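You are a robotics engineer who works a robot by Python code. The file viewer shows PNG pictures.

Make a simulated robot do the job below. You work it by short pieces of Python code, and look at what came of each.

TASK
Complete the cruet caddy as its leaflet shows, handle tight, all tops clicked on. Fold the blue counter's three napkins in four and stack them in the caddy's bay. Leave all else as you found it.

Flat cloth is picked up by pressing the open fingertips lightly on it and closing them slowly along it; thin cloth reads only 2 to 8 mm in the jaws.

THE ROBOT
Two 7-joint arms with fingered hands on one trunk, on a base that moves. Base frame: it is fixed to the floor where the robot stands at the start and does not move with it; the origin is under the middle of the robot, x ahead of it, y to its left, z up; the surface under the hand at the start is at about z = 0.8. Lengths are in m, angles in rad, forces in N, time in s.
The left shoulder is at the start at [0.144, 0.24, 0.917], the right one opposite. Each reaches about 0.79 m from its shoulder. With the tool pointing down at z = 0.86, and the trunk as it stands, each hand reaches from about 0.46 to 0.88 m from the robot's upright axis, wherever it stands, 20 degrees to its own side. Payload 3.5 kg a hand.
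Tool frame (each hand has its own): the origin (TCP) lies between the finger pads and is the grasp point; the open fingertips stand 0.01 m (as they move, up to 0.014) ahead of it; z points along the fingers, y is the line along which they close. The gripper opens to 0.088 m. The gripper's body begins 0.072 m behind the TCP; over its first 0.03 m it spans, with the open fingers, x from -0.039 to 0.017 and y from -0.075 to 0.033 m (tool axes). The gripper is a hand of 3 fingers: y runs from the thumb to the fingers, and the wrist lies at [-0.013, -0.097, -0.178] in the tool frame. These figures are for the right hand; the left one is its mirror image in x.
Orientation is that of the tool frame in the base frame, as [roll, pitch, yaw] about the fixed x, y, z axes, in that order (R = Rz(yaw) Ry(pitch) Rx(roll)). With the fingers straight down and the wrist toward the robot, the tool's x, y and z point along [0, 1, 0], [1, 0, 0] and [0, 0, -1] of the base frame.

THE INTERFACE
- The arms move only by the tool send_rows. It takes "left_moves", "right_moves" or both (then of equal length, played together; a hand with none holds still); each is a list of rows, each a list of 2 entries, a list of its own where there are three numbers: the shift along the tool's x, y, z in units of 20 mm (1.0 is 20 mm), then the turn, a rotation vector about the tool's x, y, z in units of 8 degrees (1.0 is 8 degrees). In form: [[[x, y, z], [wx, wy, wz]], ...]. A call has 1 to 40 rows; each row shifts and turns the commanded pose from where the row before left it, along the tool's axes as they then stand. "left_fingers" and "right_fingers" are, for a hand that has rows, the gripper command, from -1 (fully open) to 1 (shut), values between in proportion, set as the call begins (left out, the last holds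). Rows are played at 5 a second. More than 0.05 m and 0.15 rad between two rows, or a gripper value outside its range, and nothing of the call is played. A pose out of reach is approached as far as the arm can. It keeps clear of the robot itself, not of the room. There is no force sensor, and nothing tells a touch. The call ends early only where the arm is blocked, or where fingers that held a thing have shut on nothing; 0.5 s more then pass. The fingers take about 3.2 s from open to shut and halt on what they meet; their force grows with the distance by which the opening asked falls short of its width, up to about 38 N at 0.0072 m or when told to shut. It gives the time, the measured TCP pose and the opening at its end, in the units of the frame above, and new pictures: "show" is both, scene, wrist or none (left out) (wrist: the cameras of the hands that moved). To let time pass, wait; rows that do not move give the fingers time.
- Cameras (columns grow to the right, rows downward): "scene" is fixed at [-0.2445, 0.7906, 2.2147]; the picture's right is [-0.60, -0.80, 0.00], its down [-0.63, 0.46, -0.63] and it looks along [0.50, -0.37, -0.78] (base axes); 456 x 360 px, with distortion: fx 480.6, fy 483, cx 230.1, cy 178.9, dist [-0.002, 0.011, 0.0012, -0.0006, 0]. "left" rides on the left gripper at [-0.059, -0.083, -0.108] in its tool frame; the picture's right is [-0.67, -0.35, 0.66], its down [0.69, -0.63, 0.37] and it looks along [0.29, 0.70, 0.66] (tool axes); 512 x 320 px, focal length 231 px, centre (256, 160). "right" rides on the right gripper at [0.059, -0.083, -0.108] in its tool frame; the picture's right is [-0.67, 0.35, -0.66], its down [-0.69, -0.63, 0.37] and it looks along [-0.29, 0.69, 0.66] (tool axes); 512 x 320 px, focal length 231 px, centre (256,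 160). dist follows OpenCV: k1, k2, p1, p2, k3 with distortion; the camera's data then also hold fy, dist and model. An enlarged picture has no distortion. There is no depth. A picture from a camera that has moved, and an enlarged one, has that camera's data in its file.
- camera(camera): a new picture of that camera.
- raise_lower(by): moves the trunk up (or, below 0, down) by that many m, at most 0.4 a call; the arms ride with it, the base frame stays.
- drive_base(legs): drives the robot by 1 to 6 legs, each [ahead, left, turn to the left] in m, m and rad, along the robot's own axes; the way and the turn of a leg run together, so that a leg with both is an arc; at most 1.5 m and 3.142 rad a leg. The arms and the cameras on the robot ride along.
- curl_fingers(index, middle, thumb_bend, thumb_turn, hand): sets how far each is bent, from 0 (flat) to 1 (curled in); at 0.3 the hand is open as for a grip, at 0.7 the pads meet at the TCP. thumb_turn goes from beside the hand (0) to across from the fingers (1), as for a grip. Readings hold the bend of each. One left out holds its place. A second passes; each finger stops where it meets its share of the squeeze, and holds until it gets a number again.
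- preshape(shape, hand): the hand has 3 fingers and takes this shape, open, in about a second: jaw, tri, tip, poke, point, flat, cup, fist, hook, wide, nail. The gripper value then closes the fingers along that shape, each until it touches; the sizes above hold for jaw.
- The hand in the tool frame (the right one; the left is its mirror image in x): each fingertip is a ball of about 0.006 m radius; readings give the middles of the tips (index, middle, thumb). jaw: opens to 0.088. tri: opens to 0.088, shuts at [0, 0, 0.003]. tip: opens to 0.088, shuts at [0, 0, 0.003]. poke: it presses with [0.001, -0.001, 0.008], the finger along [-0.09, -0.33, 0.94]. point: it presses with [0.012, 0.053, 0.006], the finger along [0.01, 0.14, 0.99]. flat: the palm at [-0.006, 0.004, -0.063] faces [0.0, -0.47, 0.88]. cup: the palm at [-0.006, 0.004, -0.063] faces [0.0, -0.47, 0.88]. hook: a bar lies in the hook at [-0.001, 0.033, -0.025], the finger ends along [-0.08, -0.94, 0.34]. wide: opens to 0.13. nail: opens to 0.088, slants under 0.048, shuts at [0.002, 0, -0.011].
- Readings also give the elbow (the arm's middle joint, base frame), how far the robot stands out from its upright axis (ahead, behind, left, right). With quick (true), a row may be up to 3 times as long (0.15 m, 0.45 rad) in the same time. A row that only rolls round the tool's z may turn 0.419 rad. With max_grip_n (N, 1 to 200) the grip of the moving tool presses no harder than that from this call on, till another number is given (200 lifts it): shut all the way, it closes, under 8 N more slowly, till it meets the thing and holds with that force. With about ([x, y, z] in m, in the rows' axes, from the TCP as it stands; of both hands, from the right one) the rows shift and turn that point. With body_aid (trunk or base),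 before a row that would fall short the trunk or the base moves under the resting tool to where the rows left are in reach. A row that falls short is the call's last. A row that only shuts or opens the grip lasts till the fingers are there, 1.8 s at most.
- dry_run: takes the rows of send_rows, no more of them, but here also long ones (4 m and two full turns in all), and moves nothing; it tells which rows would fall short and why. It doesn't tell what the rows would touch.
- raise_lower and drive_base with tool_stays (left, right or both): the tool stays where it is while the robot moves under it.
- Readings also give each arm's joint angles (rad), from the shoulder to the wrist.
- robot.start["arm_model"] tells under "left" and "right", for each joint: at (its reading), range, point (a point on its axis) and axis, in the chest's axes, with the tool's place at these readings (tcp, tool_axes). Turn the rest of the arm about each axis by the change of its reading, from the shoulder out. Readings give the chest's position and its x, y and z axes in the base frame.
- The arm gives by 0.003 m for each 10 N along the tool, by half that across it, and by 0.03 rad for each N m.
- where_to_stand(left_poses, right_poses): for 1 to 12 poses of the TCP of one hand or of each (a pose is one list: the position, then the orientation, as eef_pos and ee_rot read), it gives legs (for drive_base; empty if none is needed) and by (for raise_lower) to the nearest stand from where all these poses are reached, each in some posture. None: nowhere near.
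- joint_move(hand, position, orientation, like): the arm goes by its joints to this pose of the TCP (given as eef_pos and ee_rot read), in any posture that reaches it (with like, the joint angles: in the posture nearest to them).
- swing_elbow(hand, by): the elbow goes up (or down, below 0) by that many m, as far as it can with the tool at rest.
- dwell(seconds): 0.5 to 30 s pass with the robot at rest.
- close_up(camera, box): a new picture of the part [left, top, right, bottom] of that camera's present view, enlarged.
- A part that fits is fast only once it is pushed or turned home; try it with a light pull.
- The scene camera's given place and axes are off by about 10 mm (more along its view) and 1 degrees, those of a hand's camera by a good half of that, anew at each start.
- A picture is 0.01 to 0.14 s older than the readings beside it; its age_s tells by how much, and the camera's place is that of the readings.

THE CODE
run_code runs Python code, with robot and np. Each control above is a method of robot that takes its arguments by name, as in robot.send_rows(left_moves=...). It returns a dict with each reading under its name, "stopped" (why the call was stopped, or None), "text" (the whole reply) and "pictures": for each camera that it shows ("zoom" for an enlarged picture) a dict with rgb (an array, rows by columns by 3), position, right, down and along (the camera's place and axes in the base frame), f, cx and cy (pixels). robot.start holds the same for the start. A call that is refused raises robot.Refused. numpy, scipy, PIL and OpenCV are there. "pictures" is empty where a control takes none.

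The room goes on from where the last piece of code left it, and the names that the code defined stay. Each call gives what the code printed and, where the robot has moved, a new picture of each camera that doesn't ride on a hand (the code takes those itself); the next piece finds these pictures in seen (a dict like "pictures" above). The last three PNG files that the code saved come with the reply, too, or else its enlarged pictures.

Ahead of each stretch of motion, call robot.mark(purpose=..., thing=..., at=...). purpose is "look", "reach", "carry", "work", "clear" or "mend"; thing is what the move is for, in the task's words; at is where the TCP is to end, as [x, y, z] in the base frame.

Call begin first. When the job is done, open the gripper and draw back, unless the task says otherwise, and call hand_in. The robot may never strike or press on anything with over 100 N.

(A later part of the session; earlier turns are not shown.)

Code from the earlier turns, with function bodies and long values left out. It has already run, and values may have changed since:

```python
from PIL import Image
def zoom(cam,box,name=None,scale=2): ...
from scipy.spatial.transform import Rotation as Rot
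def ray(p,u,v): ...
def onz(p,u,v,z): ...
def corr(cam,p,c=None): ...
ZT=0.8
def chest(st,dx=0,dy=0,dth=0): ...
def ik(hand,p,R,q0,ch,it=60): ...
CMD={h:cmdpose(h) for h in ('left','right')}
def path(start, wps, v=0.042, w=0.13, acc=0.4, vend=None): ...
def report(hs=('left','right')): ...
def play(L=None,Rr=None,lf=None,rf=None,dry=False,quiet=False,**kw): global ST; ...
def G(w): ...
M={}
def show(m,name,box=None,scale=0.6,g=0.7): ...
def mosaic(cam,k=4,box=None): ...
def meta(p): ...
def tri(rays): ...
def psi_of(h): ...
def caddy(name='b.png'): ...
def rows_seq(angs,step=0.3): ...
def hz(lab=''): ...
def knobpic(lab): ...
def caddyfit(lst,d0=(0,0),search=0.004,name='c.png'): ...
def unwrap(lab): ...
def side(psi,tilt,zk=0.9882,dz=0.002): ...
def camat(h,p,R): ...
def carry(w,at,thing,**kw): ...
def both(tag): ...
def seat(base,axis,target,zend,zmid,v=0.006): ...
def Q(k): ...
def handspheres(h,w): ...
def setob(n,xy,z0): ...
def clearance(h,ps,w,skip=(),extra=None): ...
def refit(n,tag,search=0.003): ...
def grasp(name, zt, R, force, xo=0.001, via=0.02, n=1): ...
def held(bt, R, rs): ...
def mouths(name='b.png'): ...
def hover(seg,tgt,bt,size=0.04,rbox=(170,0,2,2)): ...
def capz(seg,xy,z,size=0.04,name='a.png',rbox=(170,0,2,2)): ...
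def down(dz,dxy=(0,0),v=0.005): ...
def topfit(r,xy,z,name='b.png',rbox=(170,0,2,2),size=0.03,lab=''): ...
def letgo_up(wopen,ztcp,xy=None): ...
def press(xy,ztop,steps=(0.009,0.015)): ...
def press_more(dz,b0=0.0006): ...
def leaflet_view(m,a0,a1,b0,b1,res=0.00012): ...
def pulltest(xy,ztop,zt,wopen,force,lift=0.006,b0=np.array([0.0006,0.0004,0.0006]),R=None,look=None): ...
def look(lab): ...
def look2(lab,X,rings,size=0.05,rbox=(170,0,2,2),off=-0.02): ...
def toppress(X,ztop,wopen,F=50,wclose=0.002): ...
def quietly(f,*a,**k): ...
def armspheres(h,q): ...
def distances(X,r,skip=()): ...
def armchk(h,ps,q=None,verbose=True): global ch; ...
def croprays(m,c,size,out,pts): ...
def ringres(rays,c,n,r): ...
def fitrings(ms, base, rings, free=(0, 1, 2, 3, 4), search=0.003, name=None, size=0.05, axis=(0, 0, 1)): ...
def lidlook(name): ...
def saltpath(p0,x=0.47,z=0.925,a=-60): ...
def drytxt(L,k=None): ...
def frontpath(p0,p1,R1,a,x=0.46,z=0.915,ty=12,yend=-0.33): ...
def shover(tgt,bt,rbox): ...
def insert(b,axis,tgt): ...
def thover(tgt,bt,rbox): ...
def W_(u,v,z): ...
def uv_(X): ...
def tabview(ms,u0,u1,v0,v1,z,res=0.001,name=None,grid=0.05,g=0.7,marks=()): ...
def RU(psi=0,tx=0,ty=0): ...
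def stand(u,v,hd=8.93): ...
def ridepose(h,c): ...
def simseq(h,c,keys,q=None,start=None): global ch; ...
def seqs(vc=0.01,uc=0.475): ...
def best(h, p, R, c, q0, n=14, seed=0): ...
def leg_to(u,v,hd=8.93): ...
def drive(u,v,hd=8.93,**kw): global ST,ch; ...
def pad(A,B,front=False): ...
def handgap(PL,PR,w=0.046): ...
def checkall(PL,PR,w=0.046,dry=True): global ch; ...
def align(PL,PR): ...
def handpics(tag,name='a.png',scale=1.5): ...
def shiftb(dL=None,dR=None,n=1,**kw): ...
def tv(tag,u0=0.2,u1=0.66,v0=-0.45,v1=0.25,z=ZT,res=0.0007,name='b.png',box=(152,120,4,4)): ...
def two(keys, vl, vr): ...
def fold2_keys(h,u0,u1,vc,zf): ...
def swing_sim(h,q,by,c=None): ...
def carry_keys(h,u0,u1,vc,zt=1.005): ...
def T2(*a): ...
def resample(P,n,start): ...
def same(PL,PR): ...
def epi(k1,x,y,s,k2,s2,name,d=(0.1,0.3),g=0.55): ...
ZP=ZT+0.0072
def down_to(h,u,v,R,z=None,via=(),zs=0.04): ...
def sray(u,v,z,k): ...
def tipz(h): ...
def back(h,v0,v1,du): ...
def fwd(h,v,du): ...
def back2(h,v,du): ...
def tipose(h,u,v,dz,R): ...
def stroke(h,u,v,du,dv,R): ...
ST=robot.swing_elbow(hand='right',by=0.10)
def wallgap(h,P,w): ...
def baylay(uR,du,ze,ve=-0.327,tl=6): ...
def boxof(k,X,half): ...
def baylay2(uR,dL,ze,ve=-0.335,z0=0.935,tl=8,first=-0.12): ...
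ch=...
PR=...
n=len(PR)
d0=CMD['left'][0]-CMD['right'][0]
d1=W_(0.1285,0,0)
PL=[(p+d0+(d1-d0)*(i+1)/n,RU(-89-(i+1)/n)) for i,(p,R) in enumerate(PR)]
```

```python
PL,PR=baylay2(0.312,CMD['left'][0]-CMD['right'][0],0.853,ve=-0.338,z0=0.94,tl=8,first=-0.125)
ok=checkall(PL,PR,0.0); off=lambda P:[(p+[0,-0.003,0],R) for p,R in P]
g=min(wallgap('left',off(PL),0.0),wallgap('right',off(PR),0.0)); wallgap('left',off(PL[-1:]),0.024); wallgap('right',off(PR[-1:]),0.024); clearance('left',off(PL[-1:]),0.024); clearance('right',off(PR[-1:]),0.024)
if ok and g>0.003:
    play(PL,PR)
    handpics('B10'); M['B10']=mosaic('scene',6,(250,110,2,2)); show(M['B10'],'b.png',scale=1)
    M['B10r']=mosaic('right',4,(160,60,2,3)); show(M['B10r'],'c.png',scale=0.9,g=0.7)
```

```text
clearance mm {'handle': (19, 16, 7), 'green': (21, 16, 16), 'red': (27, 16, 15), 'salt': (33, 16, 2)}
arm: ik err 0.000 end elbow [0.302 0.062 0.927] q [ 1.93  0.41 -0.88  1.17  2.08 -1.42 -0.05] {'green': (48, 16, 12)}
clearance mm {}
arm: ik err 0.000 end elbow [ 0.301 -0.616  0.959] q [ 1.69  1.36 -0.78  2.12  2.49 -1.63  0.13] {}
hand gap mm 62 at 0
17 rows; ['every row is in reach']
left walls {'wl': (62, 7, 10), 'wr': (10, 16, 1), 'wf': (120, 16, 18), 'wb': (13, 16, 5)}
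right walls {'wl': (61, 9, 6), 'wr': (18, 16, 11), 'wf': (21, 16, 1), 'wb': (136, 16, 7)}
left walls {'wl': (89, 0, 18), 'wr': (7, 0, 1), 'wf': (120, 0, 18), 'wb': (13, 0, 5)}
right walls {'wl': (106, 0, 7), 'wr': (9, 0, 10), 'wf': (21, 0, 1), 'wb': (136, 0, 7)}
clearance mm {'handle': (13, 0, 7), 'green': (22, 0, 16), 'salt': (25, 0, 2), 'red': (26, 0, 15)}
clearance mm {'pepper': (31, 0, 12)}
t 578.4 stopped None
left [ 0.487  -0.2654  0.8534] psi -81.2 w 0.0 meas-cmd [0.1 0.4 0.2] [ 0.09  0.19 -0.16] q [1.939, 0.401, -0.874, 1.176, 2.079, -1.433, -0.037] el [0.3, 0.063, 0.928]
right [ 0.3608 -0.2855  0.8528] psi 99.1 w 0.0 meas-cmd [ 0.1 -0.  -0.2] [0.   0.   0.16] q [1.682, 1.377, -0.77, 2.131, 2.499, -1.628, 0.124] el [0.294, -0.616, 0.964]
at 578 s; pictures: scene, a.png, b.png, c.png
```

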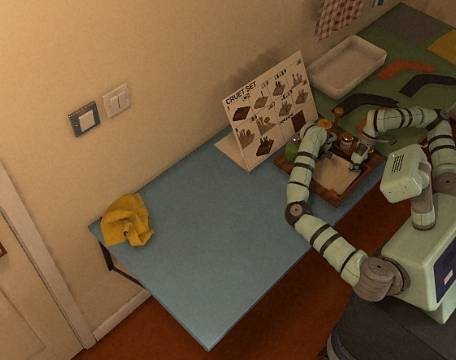

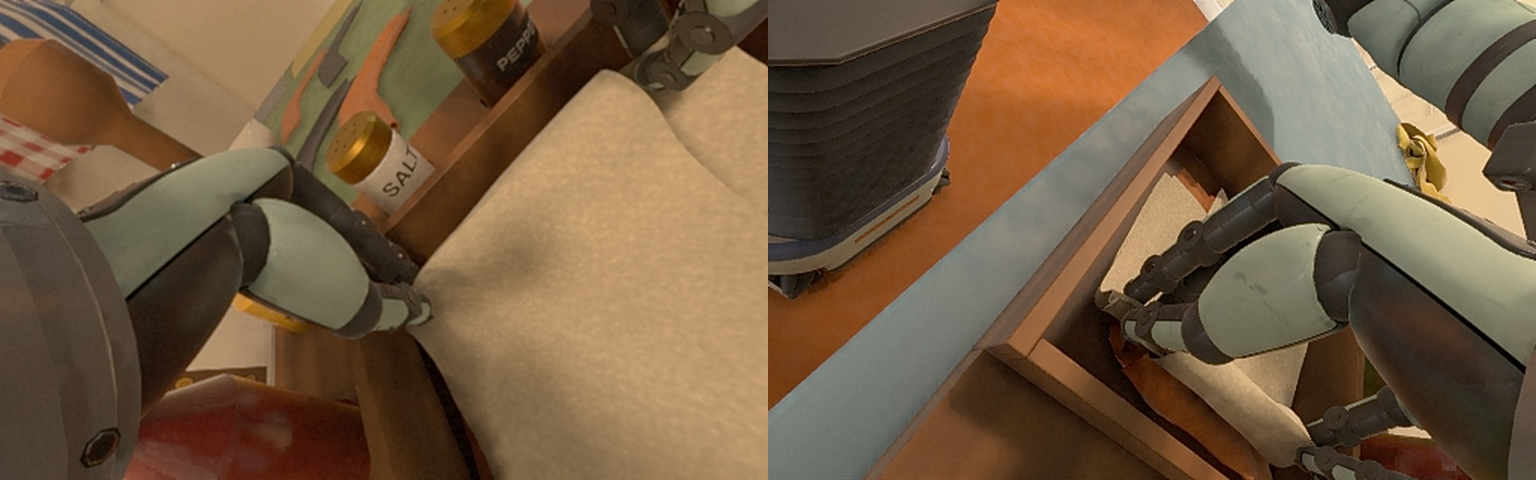

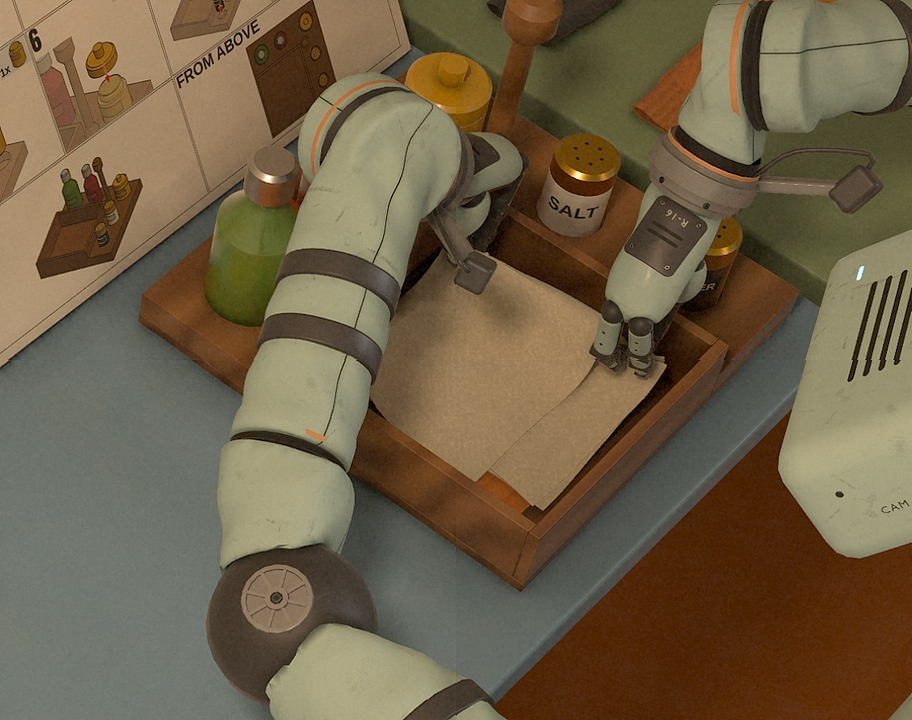

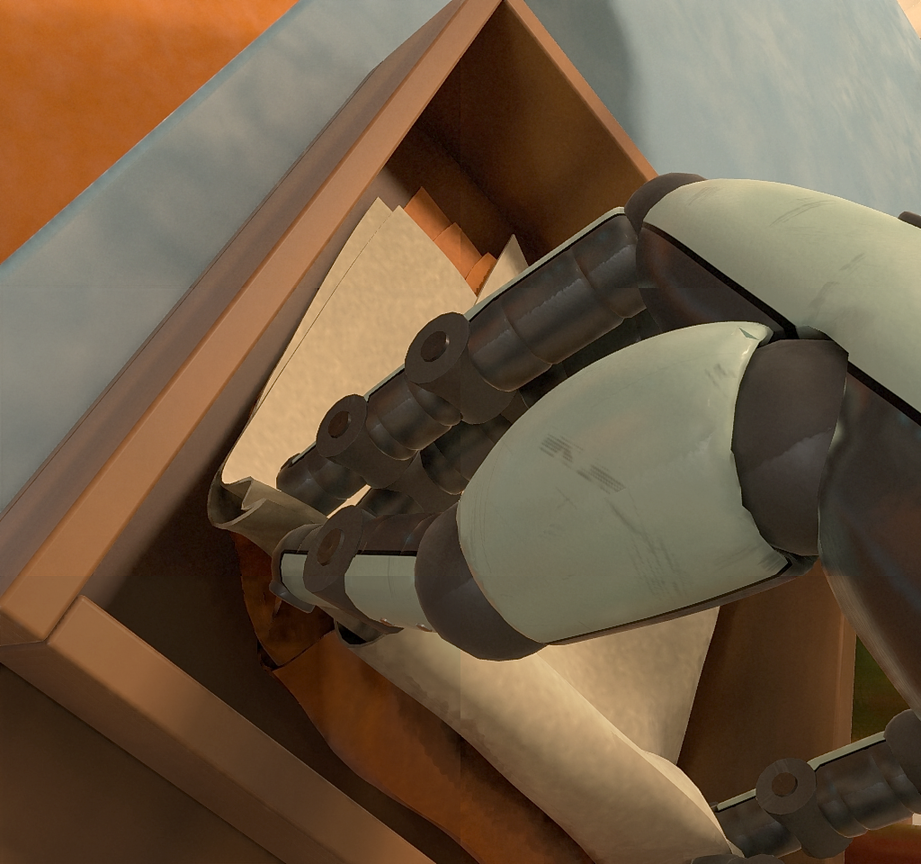

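```python
robot.mark(purpose='clear',thing='beige napkin',at=[float(a) for a in W_(0.43,-0.23,0.945)])
play([CMD['left']],[CMD['right']],lf=G(0.024),rf=G(0.024),quiet=True); print(ST['left_grip_width'],ST['right_grip_width'])
PL=path(CMD['left'],[(W_(0.438,-0.334,0.9),RU(-90,-4),0.03,0.02),(W_(0.425,-0.23,0.945),RU(-75),0,0.035)])
PR=path(CMD['right'],[(W_(0.313,-0.335,0.9),RU(90,4),0.03,0.02),(W_(0.335,-0.31,0.945),RU(70),0,0.03)])
if checkall(PL,PR,0.028):
    play(PL,PR)
    M['B11l']=mosaic('left',4); M['B11r']=mosaic('right',4)
    tabview([M['B11l']],0.26,0.49,-0.39,-0.17,0.823,0.0003,'a.png',grid=0.02,g=0.8); tabview([M['B11r']],0.26,0.49,-0.39,-0.17,0.823,0.0003,'b.png',grid=0.02,g=0.8)
    M['B11']=mosaic('scene',6,(250,110,2,2)); show(M['B11'],'c.png',scale=1)
```

```text
0.0255 0.0264
clearance mm {'handle': (15, 0, 7), 'green': (30, 0, 16), 'red': (30, 0, 15), 'salt': (31, 0, 2)}
arm: ik err 0.000 end elbow [0.278 0.144 0.999] q [ 2.09  0.74 -0.92  1.45  2.23 -1.63  0.41] {'green': (56, 0, 12)}
clearance mm {}
arm: ik err 0.000 end elbow [ 0.302 -0.602  1.001] q [ 1.91  1.36 -0.78  2.02  2.45 -1.58  0.48] {}
hand gap mm 48 at 7
8 rows; ['every row is in reach']
t 581.7 stopped None
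left [ 0.4556 -0.1605  0.9453] psi -66.1 w 0.0255 meas-cmd [0.1 0.7 0.3] [-0.09  0.15 -0.04] q [2.108, 0.75, -0.939, 1.456, 2.243, -1.618, 0.414] el [0.275, 0.148, 1.004]
right [ 0.3788 -0.2537  0.9456] psi 78.8 w 0.0262 meas-cmd [-0.3  0.5  0.6] [ 0.11  0.09 -0.14] q [1.918, 1.372, -0.775, 2.035, 2.463, -1.576, 0.49] el [0.297, -0.602, 1.005]
at 582 s; pictures: scene, a.png, b.png, c.png
```

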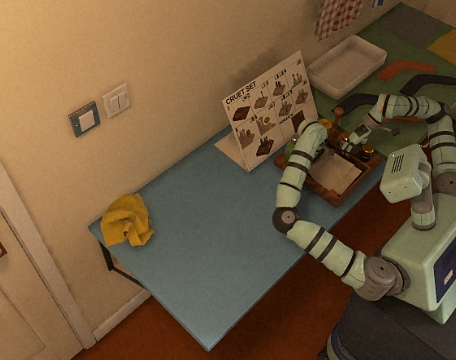

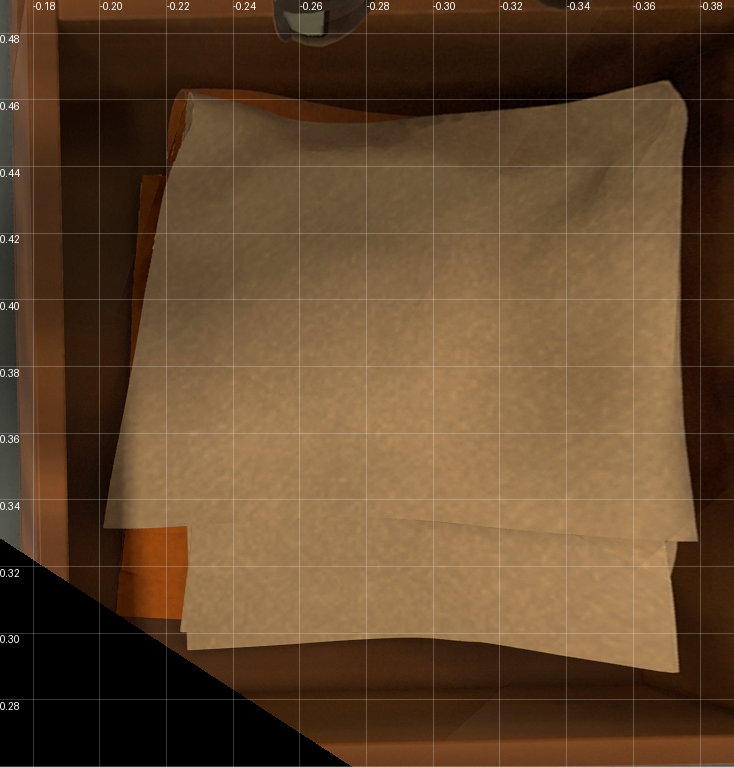

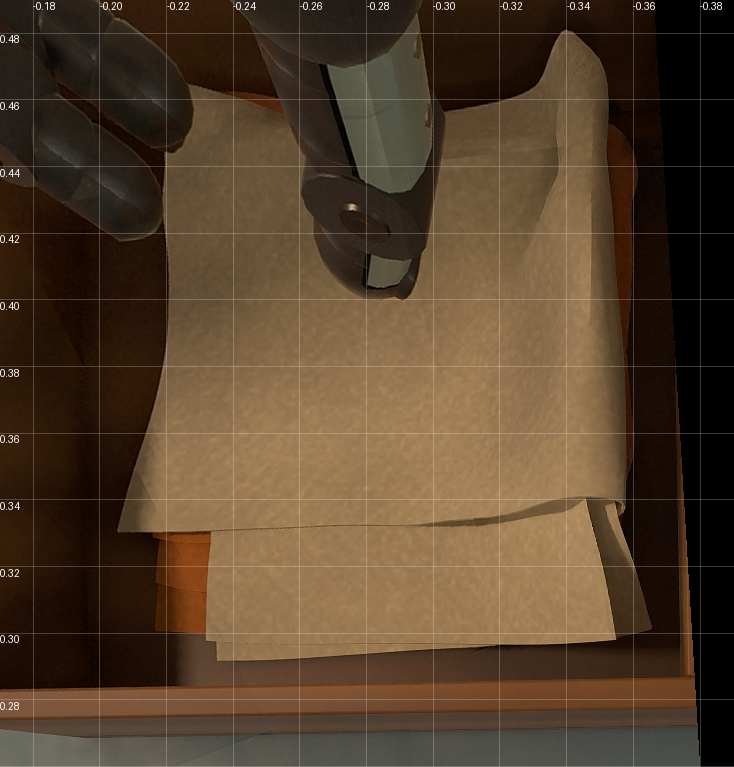

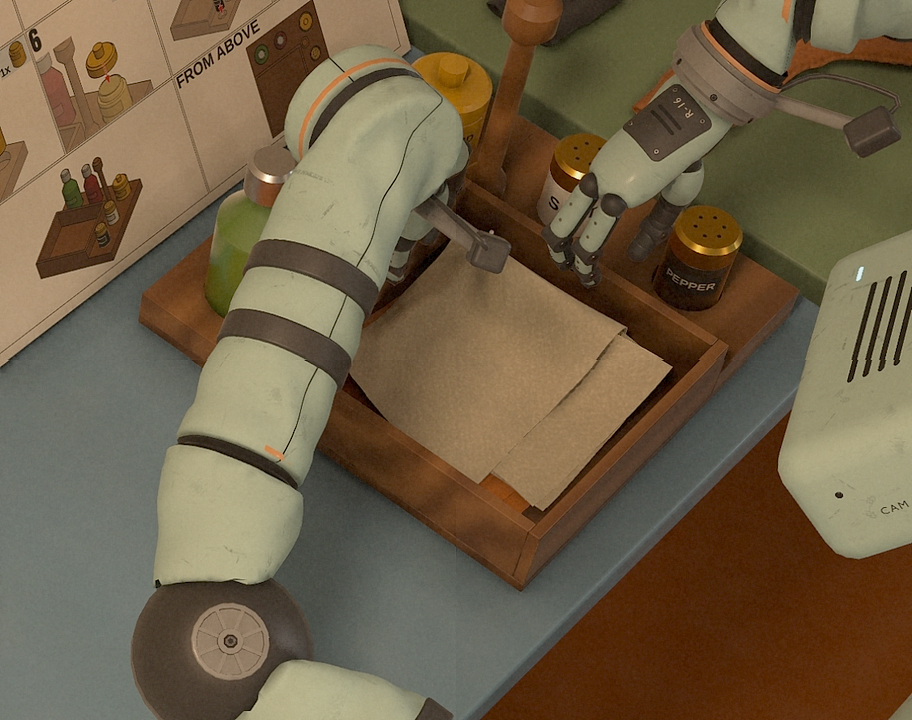

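```python
q=corr('right',meta(M['B8r']))
for z in (0.81,0.82,0.83): print(uv_(onz(q,168,428,z)).round(3))
b=boxof('B11l',W_(0.38,-0.22,0.82),(520,330)); print(b); show(M['B11l'],'a.png',box=(max(0,b[0]),max(0,b[1]),min(2048,b[2]),min(1280,b[3])),scale=1.2,g=0.55)
b=boxof('B11r',W_(0.33,-0.30,0.82),(520,400)); print(b); show(M['B11r'],'b.png',box=(max(0,b[0]),max(0,b[1]),min(2048,b[2]),min(1280,b[3])),scale=1.1,g=0.55)
```

```text
[0.34  0.284 0.81 ]
[0.337 0.281 0.82 ]
[0.334 0.279 0.83 ]
(1058, 540, 2098, 1200)
(156, 507, 1196, 1307)
at 582 s; pictures: a.png, b.png
```

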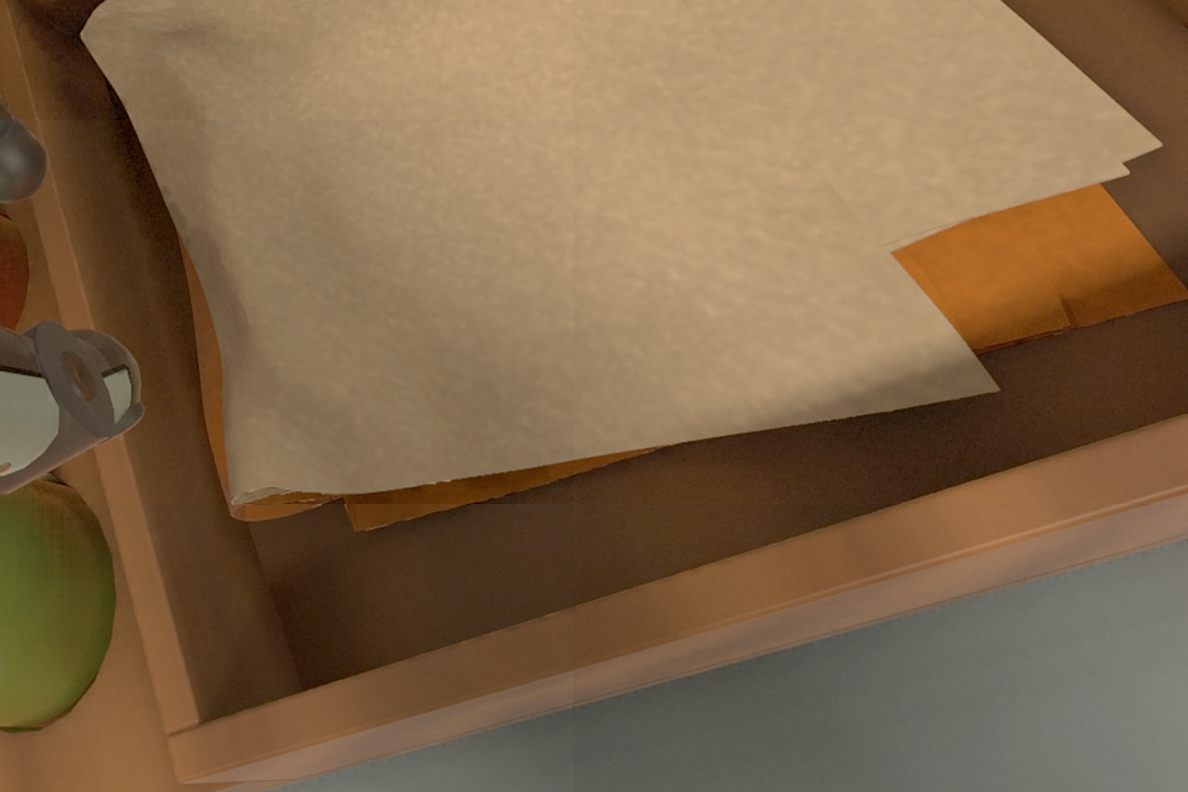

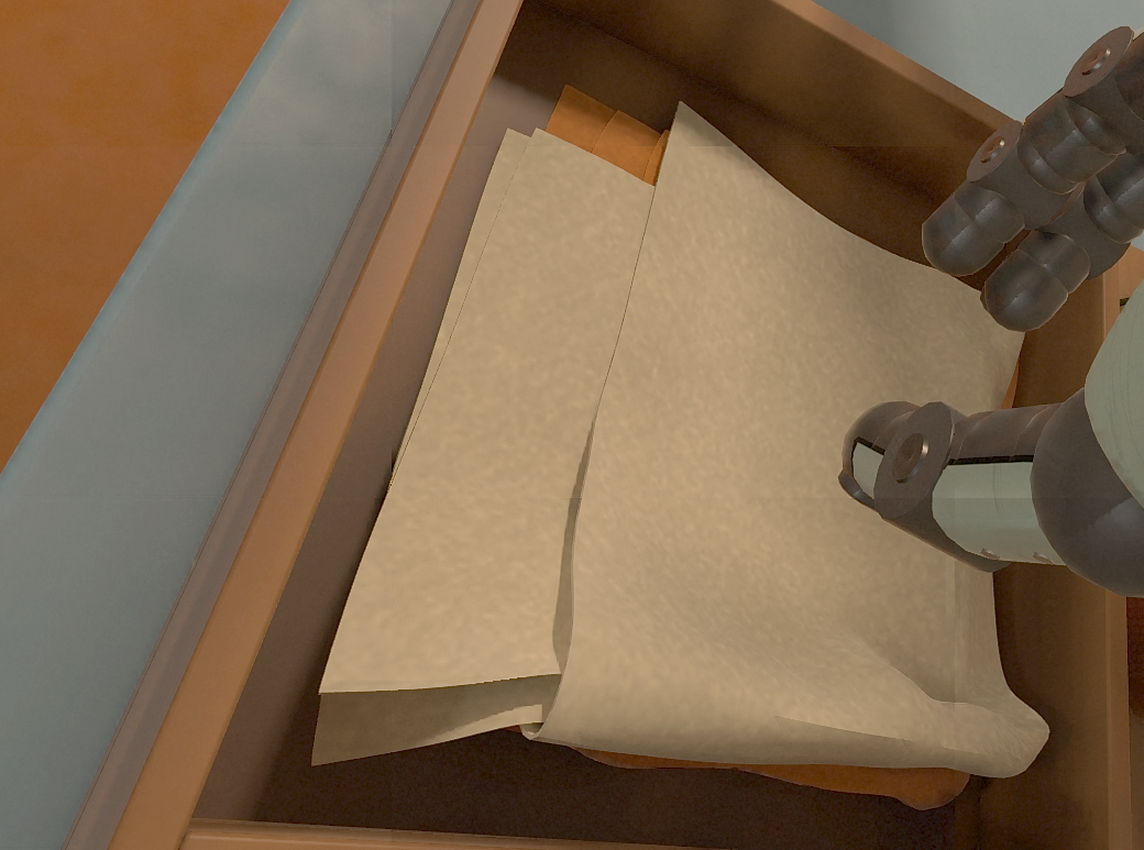

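```python
print(M['Y17']['rgb'].shape,M['Y17']['cam'],uv_(np.array(M['Y17']['position'])))
show(M['Y17'],'a.png',scale=min(1.5,1100/M['Y17']['rgb'].shape[1]),g=0.7)
z=zoom('scene',(95,188,165,252)); z=dict(z); z['cam']='scene'; M['Y20']=z; show(z,'b.png',scale=2.4)
tabview([z],0.6,0.87,0.25,0.53,ZT+0.002,0.0003,'c.png',grid=0.025)
```

```text
(1280, 2048, 3) left [0.5401 0.36   0.9667]
at 582 s; pictures: a.png, b.png, c.png
```

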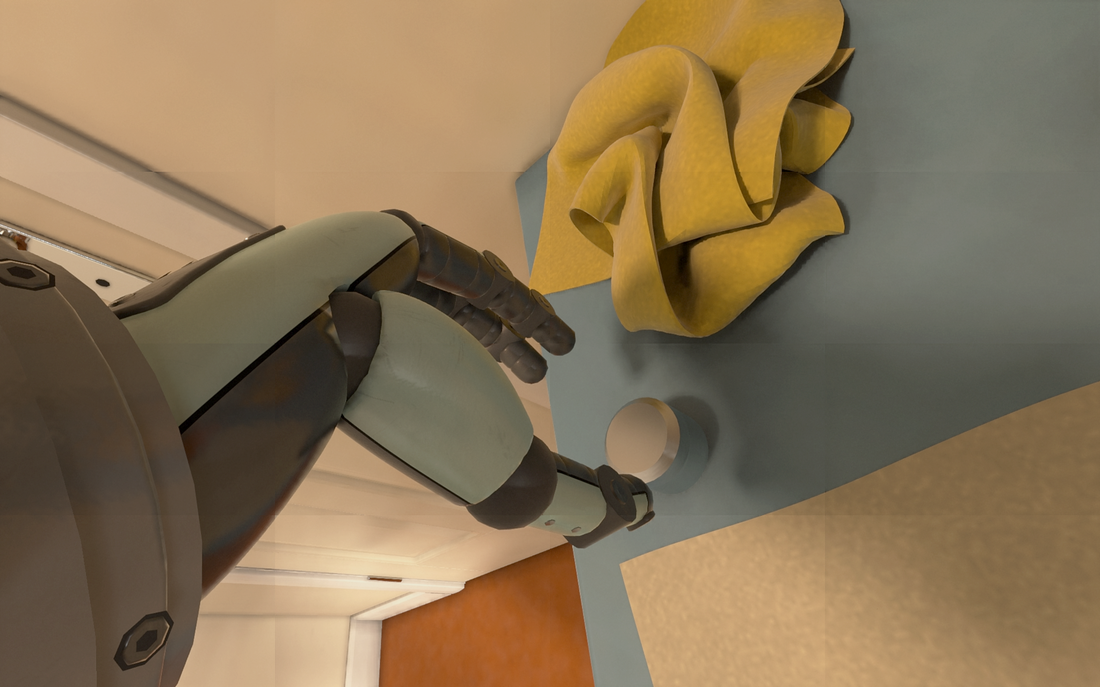

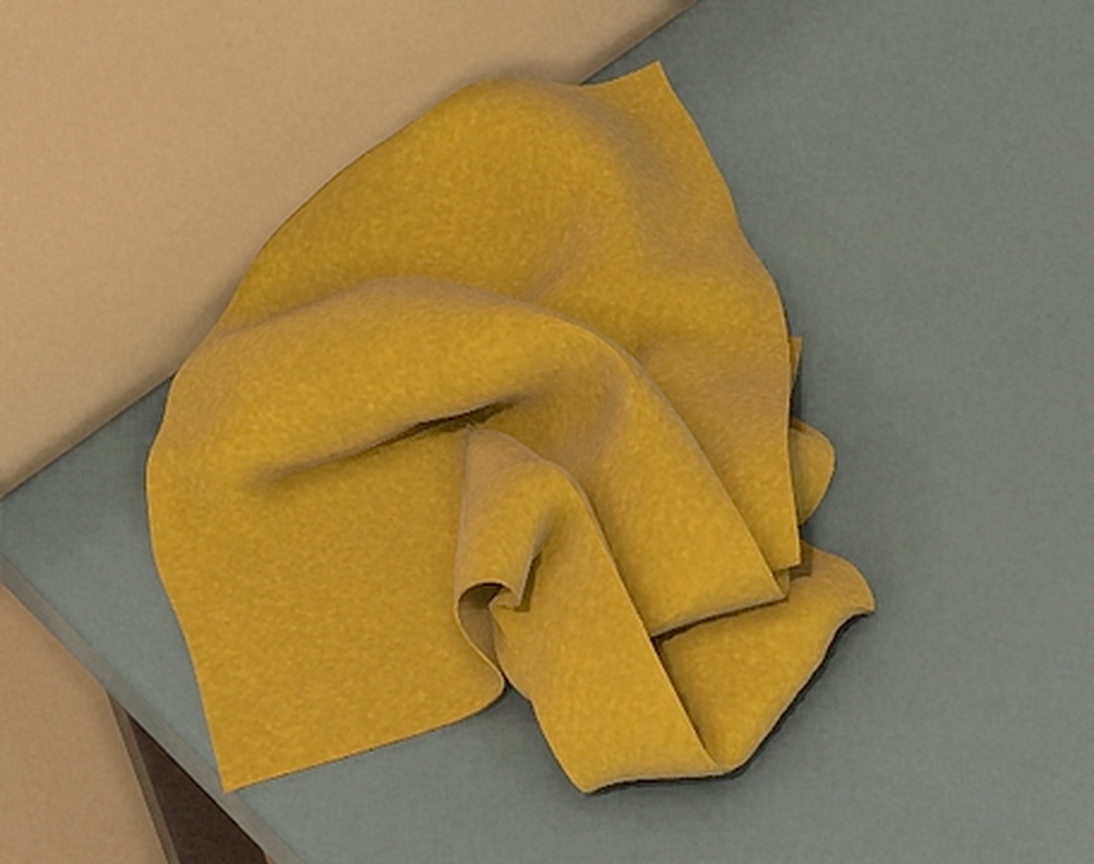

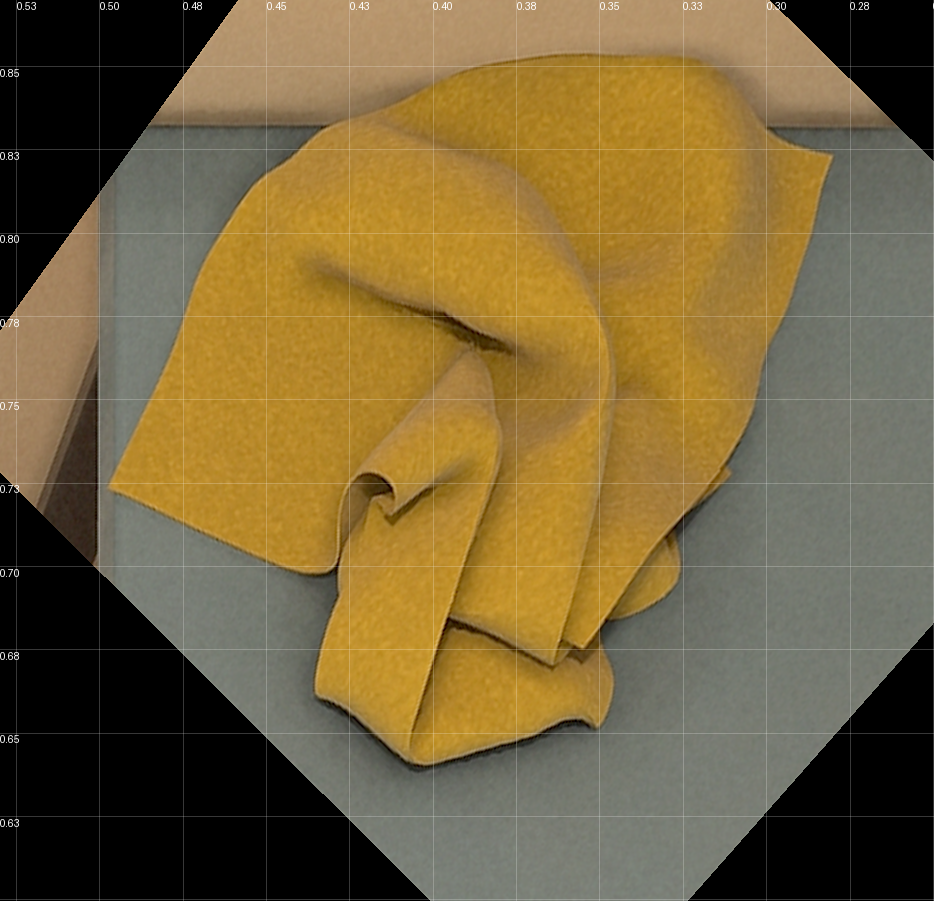

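```python
M['N2']=mosaic('scene',6,(228,180,3,3)); show(M['N2'],'a.png',scale=0.75,g=0.5)
show(M['N0'],'b.png',box=(912,720,2280,1800),scale=0.75,g=0.5)
M['N3']=mosaic('scene',6,(60,220,2,2)); show(M['N3'],'c.png',scale=1,g=0.5)
print(ST['robot x, y, heading'],ST['stands out'])
```

```text
[-0.1282, -0.2129, 0.154] [0.62, 0.25, 0.36, 0.52]
at 582 s; pictures: a.png, b.png, c.png
```

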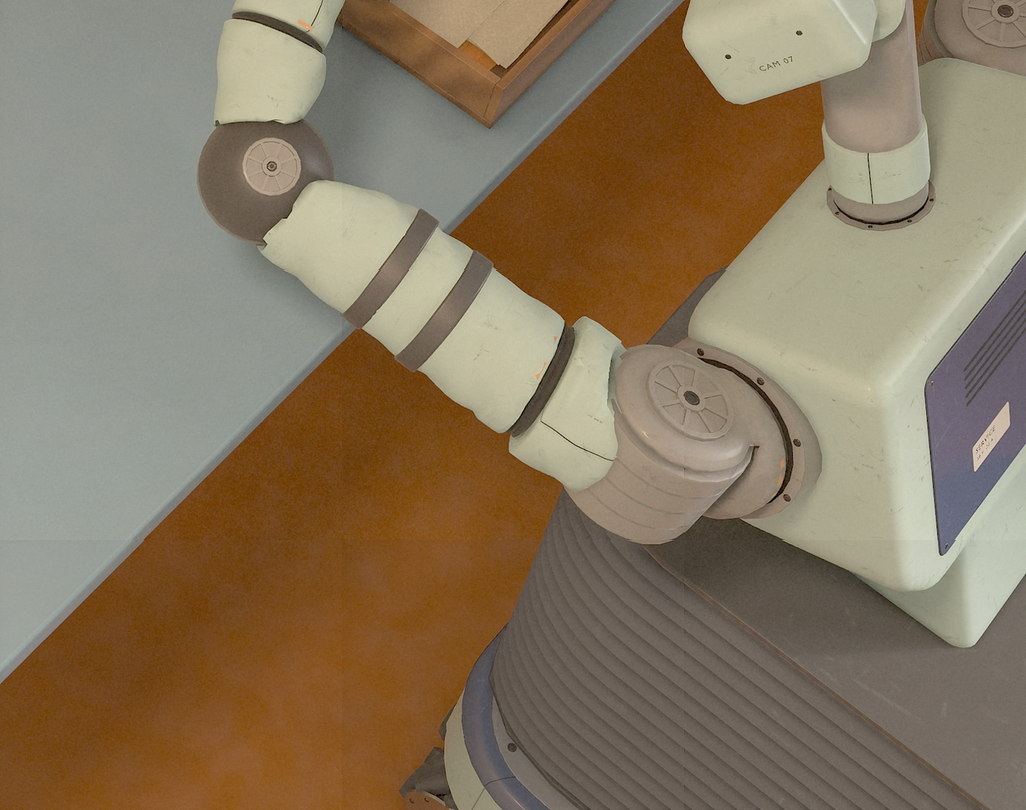

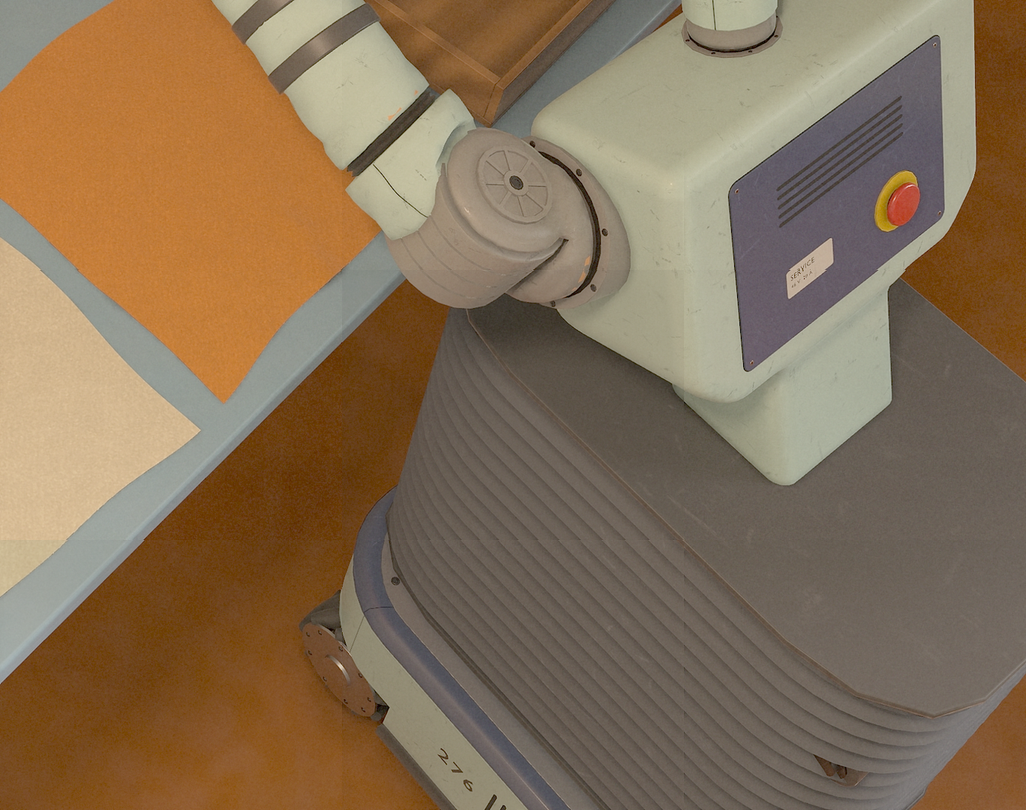

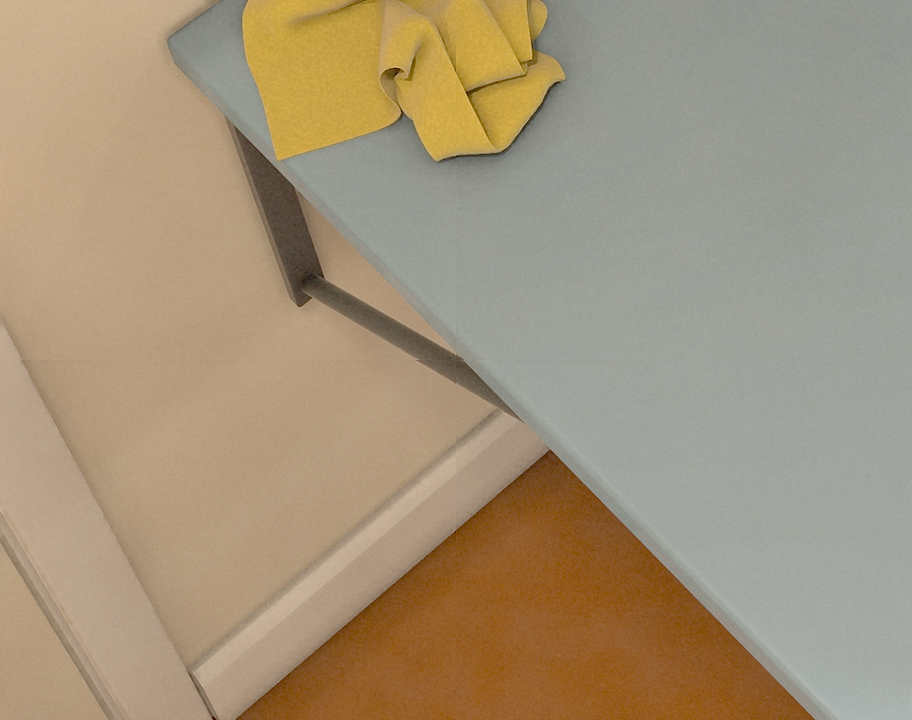

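```python
def rray(k,x,y,b):
    o,d=ray(corr('scene',meta(M[k])),x,y); Rz=Rot.from_euler('z',-b[2]).as_matrix(); return Rz@(o-[b[0],b[1],0]),Rz@d
b0=[0.0296,-0.2115,-0.003]; b1=ST['robot x, y, heading']
X,e=tri([rray('N0',912+783/0.75,720+486/0.75,b0),rray('N2',963/0.75,648/0.75,b1)]); print('waist on plate',X.round(3),e)
zt=X[2]
for x,y in ((470,312),(500,352),(790,640),(930,715)):
    o,d=rray('N0',912+x/0.75,720+y/0.75,b0); print((o+d*(zt-o[2])/d[2]).round(3))
for x,y in ((722,272),(680,310),(655,340)):
    o,d=rray('N2',x/0.75,y/0.75,b1); print('front',(o+d*(zt-o[2])/d[2]).round(3))
X,e=tri([rray('N0',912+540/0.75,720+112/0.75,b0),rray('N2',692/0.75,310/0.75,b1)]); print('chest corner',X.round(3),e)
for s in [(0.0,0.33),(0.03,0.33),(0.05,0.33)]:
    c=stand(*s)
    for nm,h,p,R,q0 in [('Y1','right',W_(0.81,0.315,0.81),RU(80,-3,-25),[2.1,0.6,-1.2,1.2,2.0,-1.4,0.2]),('Y1b','right',W_(0.81,0.315,0.81),RU(75,-2,-18),[2.1,0.6,-1.2,1.2,2.0,-1.4,0.2]),('Y2','left',W_(0.748,0.475,0.81),RU(-19,-1),[1.9,1.2,-1.1,1.4,1.9,-1.6,1.0])]:
        q,e,el=ik(h,p,R,q0,c); print(s,nm,'err %.3f'%e,q.round(2),uv_(el).round(3))
```

```text
waist on plate [-0.065  0.052  0.682] [0.001, 0.001]
[0.189 0.141 0.682]
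[0.148 0.147 0.682]
[-0.15   0.142  0.682]
[-0.248  0.103  0.682]
front [ 0.24  -0.096  0.682]
front [ 0.244 -0.04   0.682]
front [ 0.243 -0.002  0.682]
chest corner [0.208 0.117 0.922] [0.0012, 0.0012]
(0.0, 0.33) Y1 err 0.000 [ 1.95  0.48 -0.95  0.6   1.95 -1.18 -0.81] [0.47  0.108 0.935]
(0.0, 0.33) Y1b err 0.001 [ 2.07  0.32 -0.96  0.19  2.06 -1.28 -0.85] [0.462 0.165 0.959]
(0.0, 0.33) Y2 err 0.000 [ 1.84  0.96 -1.08  1.34  1.62 -1.33  0.87] [0.437 0.698 0.943]
(0.03, 0.33) Y1 err 0.000 [ 1.89  0.63 -1.    0.94  1.88 -1.14 -0.59] [0.497 0.061 0.926]
(0.03, 0.33) Y1b err 0.000 [ 1.94  0.57 -1.02  0.81  1.95 -1.22 -0.49] [0.499 0.081 0.936]
(0.03, 0.33) Y2 err 0.000 [ 1.82  1.04 -1.09  1.51  1.61 -1.35  0.99] [0.455 0.719 0.947]
(0.05, 0.33) Y1 err 0.000 [ 1.86  0.69 -1.03  1.11  1.84 -1.12 -0.48] [0.514 0.04  0.924]
(0.05, 0.33) Y1b err 0.000 [ 1.91  0.65 -1.05  1.    1.91 -1.2  -0.37] [0.517 0.055 0.933]
(0.05, 0.33) Y2 err 0.000 [ 1.82  1.09 -1.1   1.62  1.61 -1.36  1.06] [0.467 0.732 0.95 ]
at 582 s; pictures: none, as the robot has not moved
```

```python
def ridecheck(u,v):
    global ch
    b=ST['robot x, y, heading']; b0=uv_(np.array([b[0],b[1],0])); out={}
    for h in ('left','right'):
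        ps=[]; mn=9
        for s in np.linspace(0,1,25):
            c=stand(b0[0]+(u-b0[0])*s,b0[1]+(v-b0[1])*s); ps.append(ridepose(h,c)); ch=c
            sp=armspheres(h,ST[h+'_joint angles']); d=distances(sp[:,:3],sp[:,3]); mn=min(mn,min(x.min() for x in d.values()))
        print(h,'arm min %.3f'%mn,uv_(ps[-1][0]).round(3),end=' '); out[h]=min(mn,clearance(h,ps,0.03))
    ch=chest(ST); return min(out.values())
if ridecheck(0.02,0.32)>0.015:
    robot.mark(purpose='reach',thing='yellow napkin, two corners',at=[float(a) for a in W_(0.748,0.475,ZP)])
    drive(0.02,0.32); report()
    print(uv_(CMD['left'][0]),uv_(CMD['right'][0]))
    handpics('Y21'); M['Y21']=mosaic('scene',6,(250,110,2,2)); show(M['Y21'],'b.png',scale=1)
```

```text
left arm min 0.180 [0.605 0.282 0.945] clearance mm {}
right arm min 0.068 [0.515 0.201 0.945] clearance mm {}
leg [0.179 0.511 0.002] stopped None base uv [0.021 0.327] hd 9.4
t 585.1 stopped None
left [0.5531 0.3799 0.9448] psi -65.7 w 0.0255 meas-cmd [0.4 0.6 0.3] [ 0.06  0.12 -0.04] q [2.108, 0.75, -0.939, 1.454, 2.243, -1.618, 0.412] el [0.37, 0.686, 1.004]
right [0.4768 0.2862 0.9449] psi 79.3 w 0.0262 meas-cmd [-0.8  0.3  0.3] [ 0.02  0.06 -0.01] q [1.915, 1.374, -0.773, 2.037, 2.461, -1.574, 0.489] el [0.398, -0.063, 1.004]
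[0.6049 0.2889 0.9445] [0.5162 0.2083 0.9446]
at 585 s; pictures: scene, a.png, b.png
```

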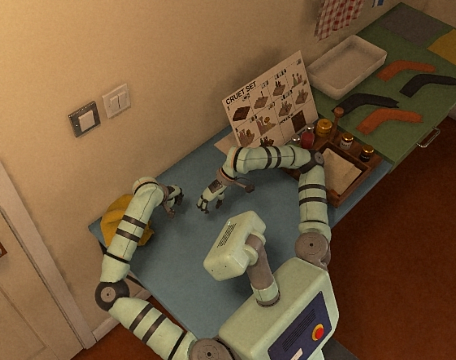

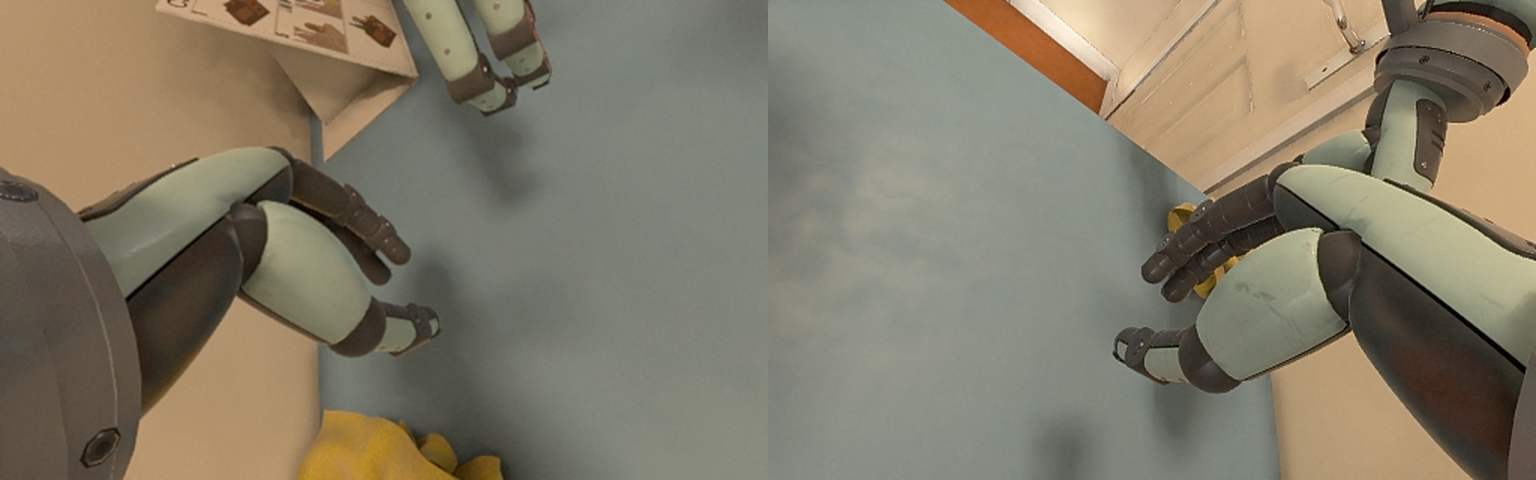

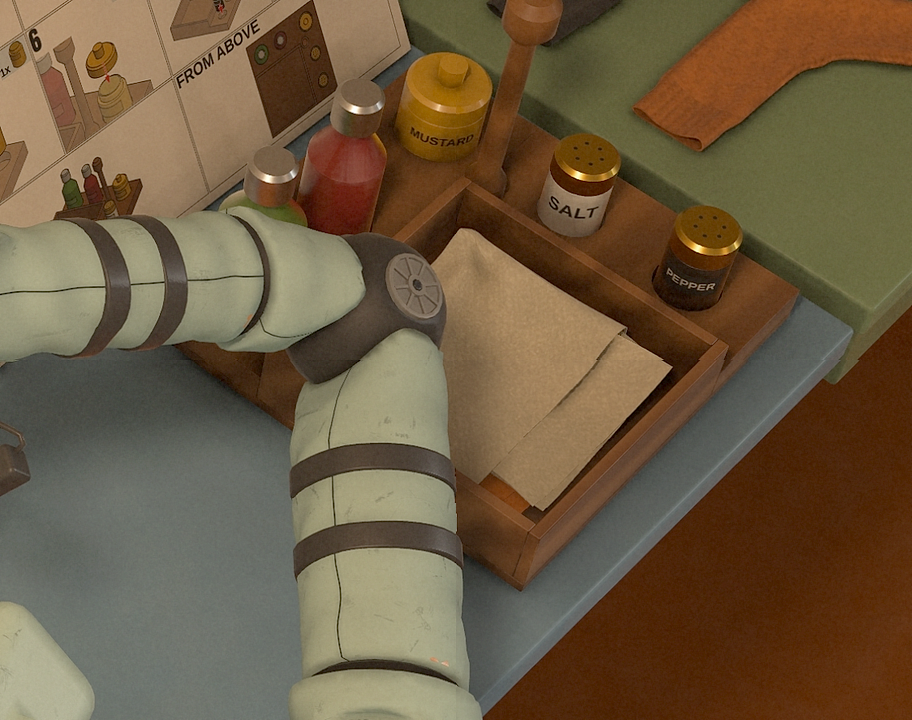

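```python
handpics('y0')
tabview([M['y0l']],0.55,0.86,0.2,0.56,ZT+0.003,0.0005,'b.png',grid=0.025)
tabview([M['y0r']],0.55,0.86,0.2,0.56,ZT+0.003,0.0005,'c.png',grid=0.025)
```

```text
at 585 s; pictures: a.png, b.png, c.png
```

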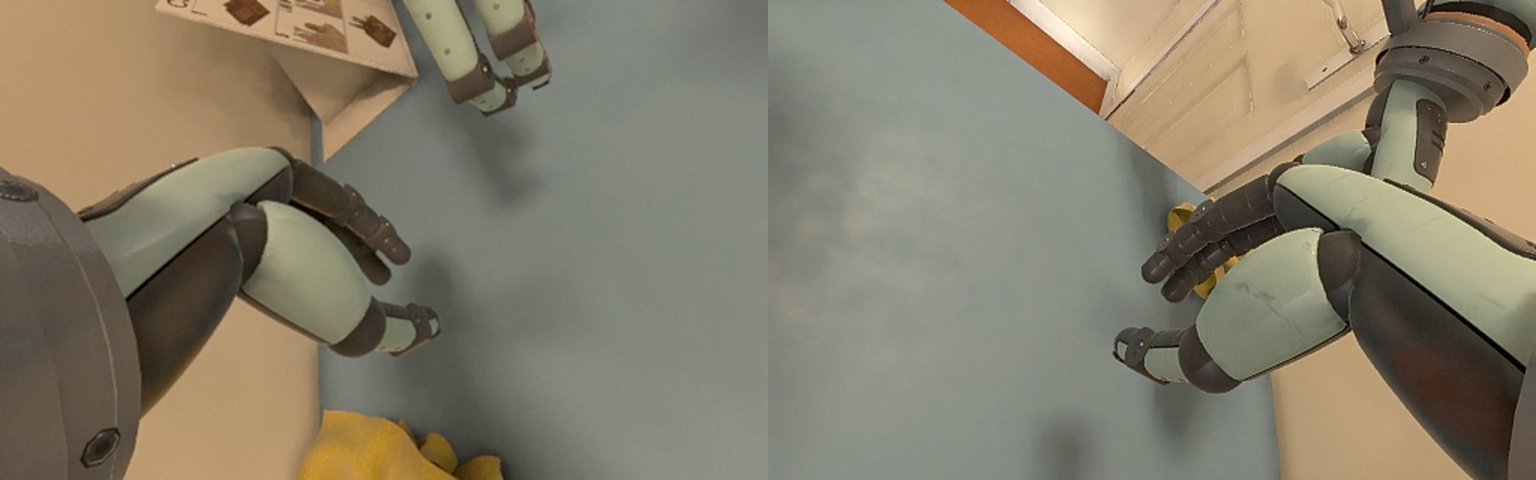

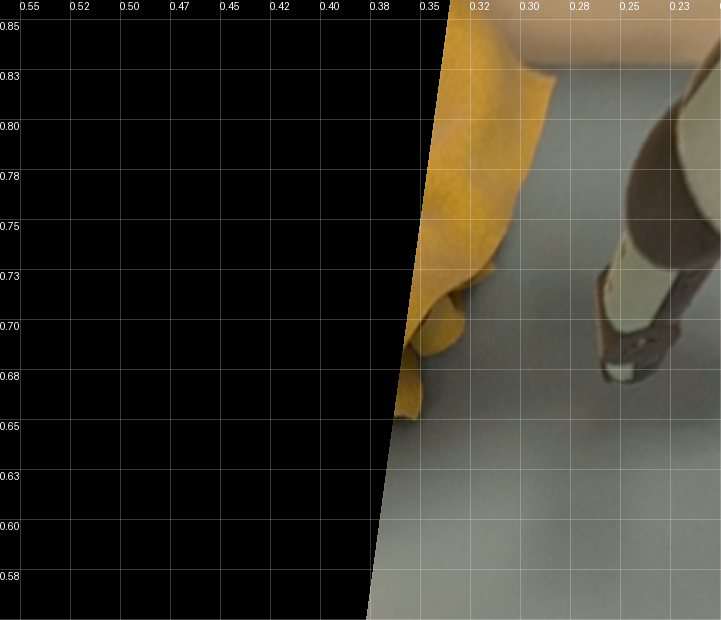

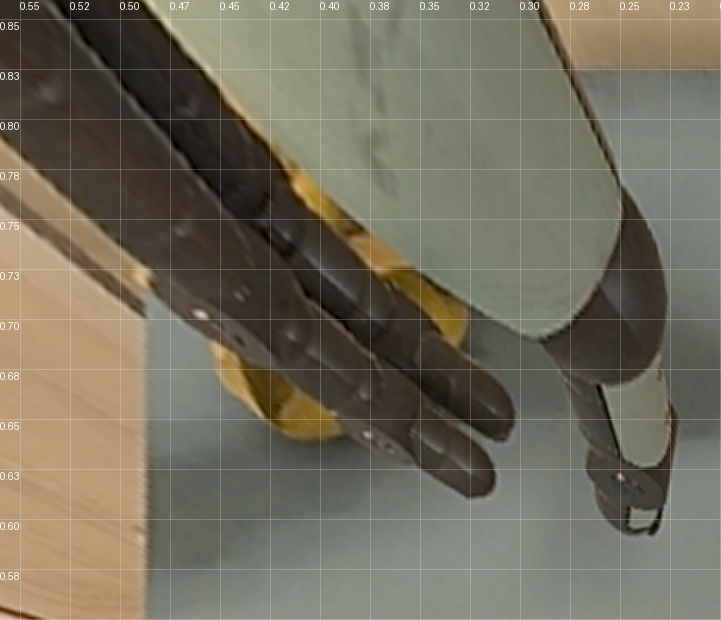

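```python
print([k for k in M.keys()][-60:])
r=robot.camera(camera='scene')['pictures']['scene']
Image.fromarray(r['rgb']).resize((1368,1080),Image.LANCZOS).save('a.png')
r=robot.close_up(camera='scene',box=[95,188,165,252])['pictures']['zoom']
print(r['rgb'].shape)
Image.fromarray(r['rgb']).resize((r['rgb'].shape[1]*2,r['rgb'].shape[0]*2),Image.LANCZOS).save('b.png')
```

```text
['O53l', 'O53r', 'O53', 'O54l', 'O54r', 'O55l', 'O55r', 'O56l', 'O56r', 'O57l', 'O57r', 'O57', 'O58r', 'O59l', 'O59r', 'O59', 'O60l', 'O60r', 'O60', 'P0', 'B0', 'B1l', 'B1r', 'B2l', 'B2r', 'B2', 'B3l', 'B3r', 'B3', 'B4l', 'B4r', 'B4', 'B5l', 'B5r', 'B5', 'B6l', 'B6r', 'B6', 'B7l', 'B7r', 'B7', 'B8r', 'B8l', 'B9l', 'B9r', 'B9', 'B10l', 'B10r', 'B10', 'B11l', 'B11r', 'B11', 'Y20', 'N2', 'N3', 'Y21l', 'Y21r', 'Y21', 'y0l', 'y0r']
(360, 456, 3)
at 585 s; pictures: a.png, b.png
```

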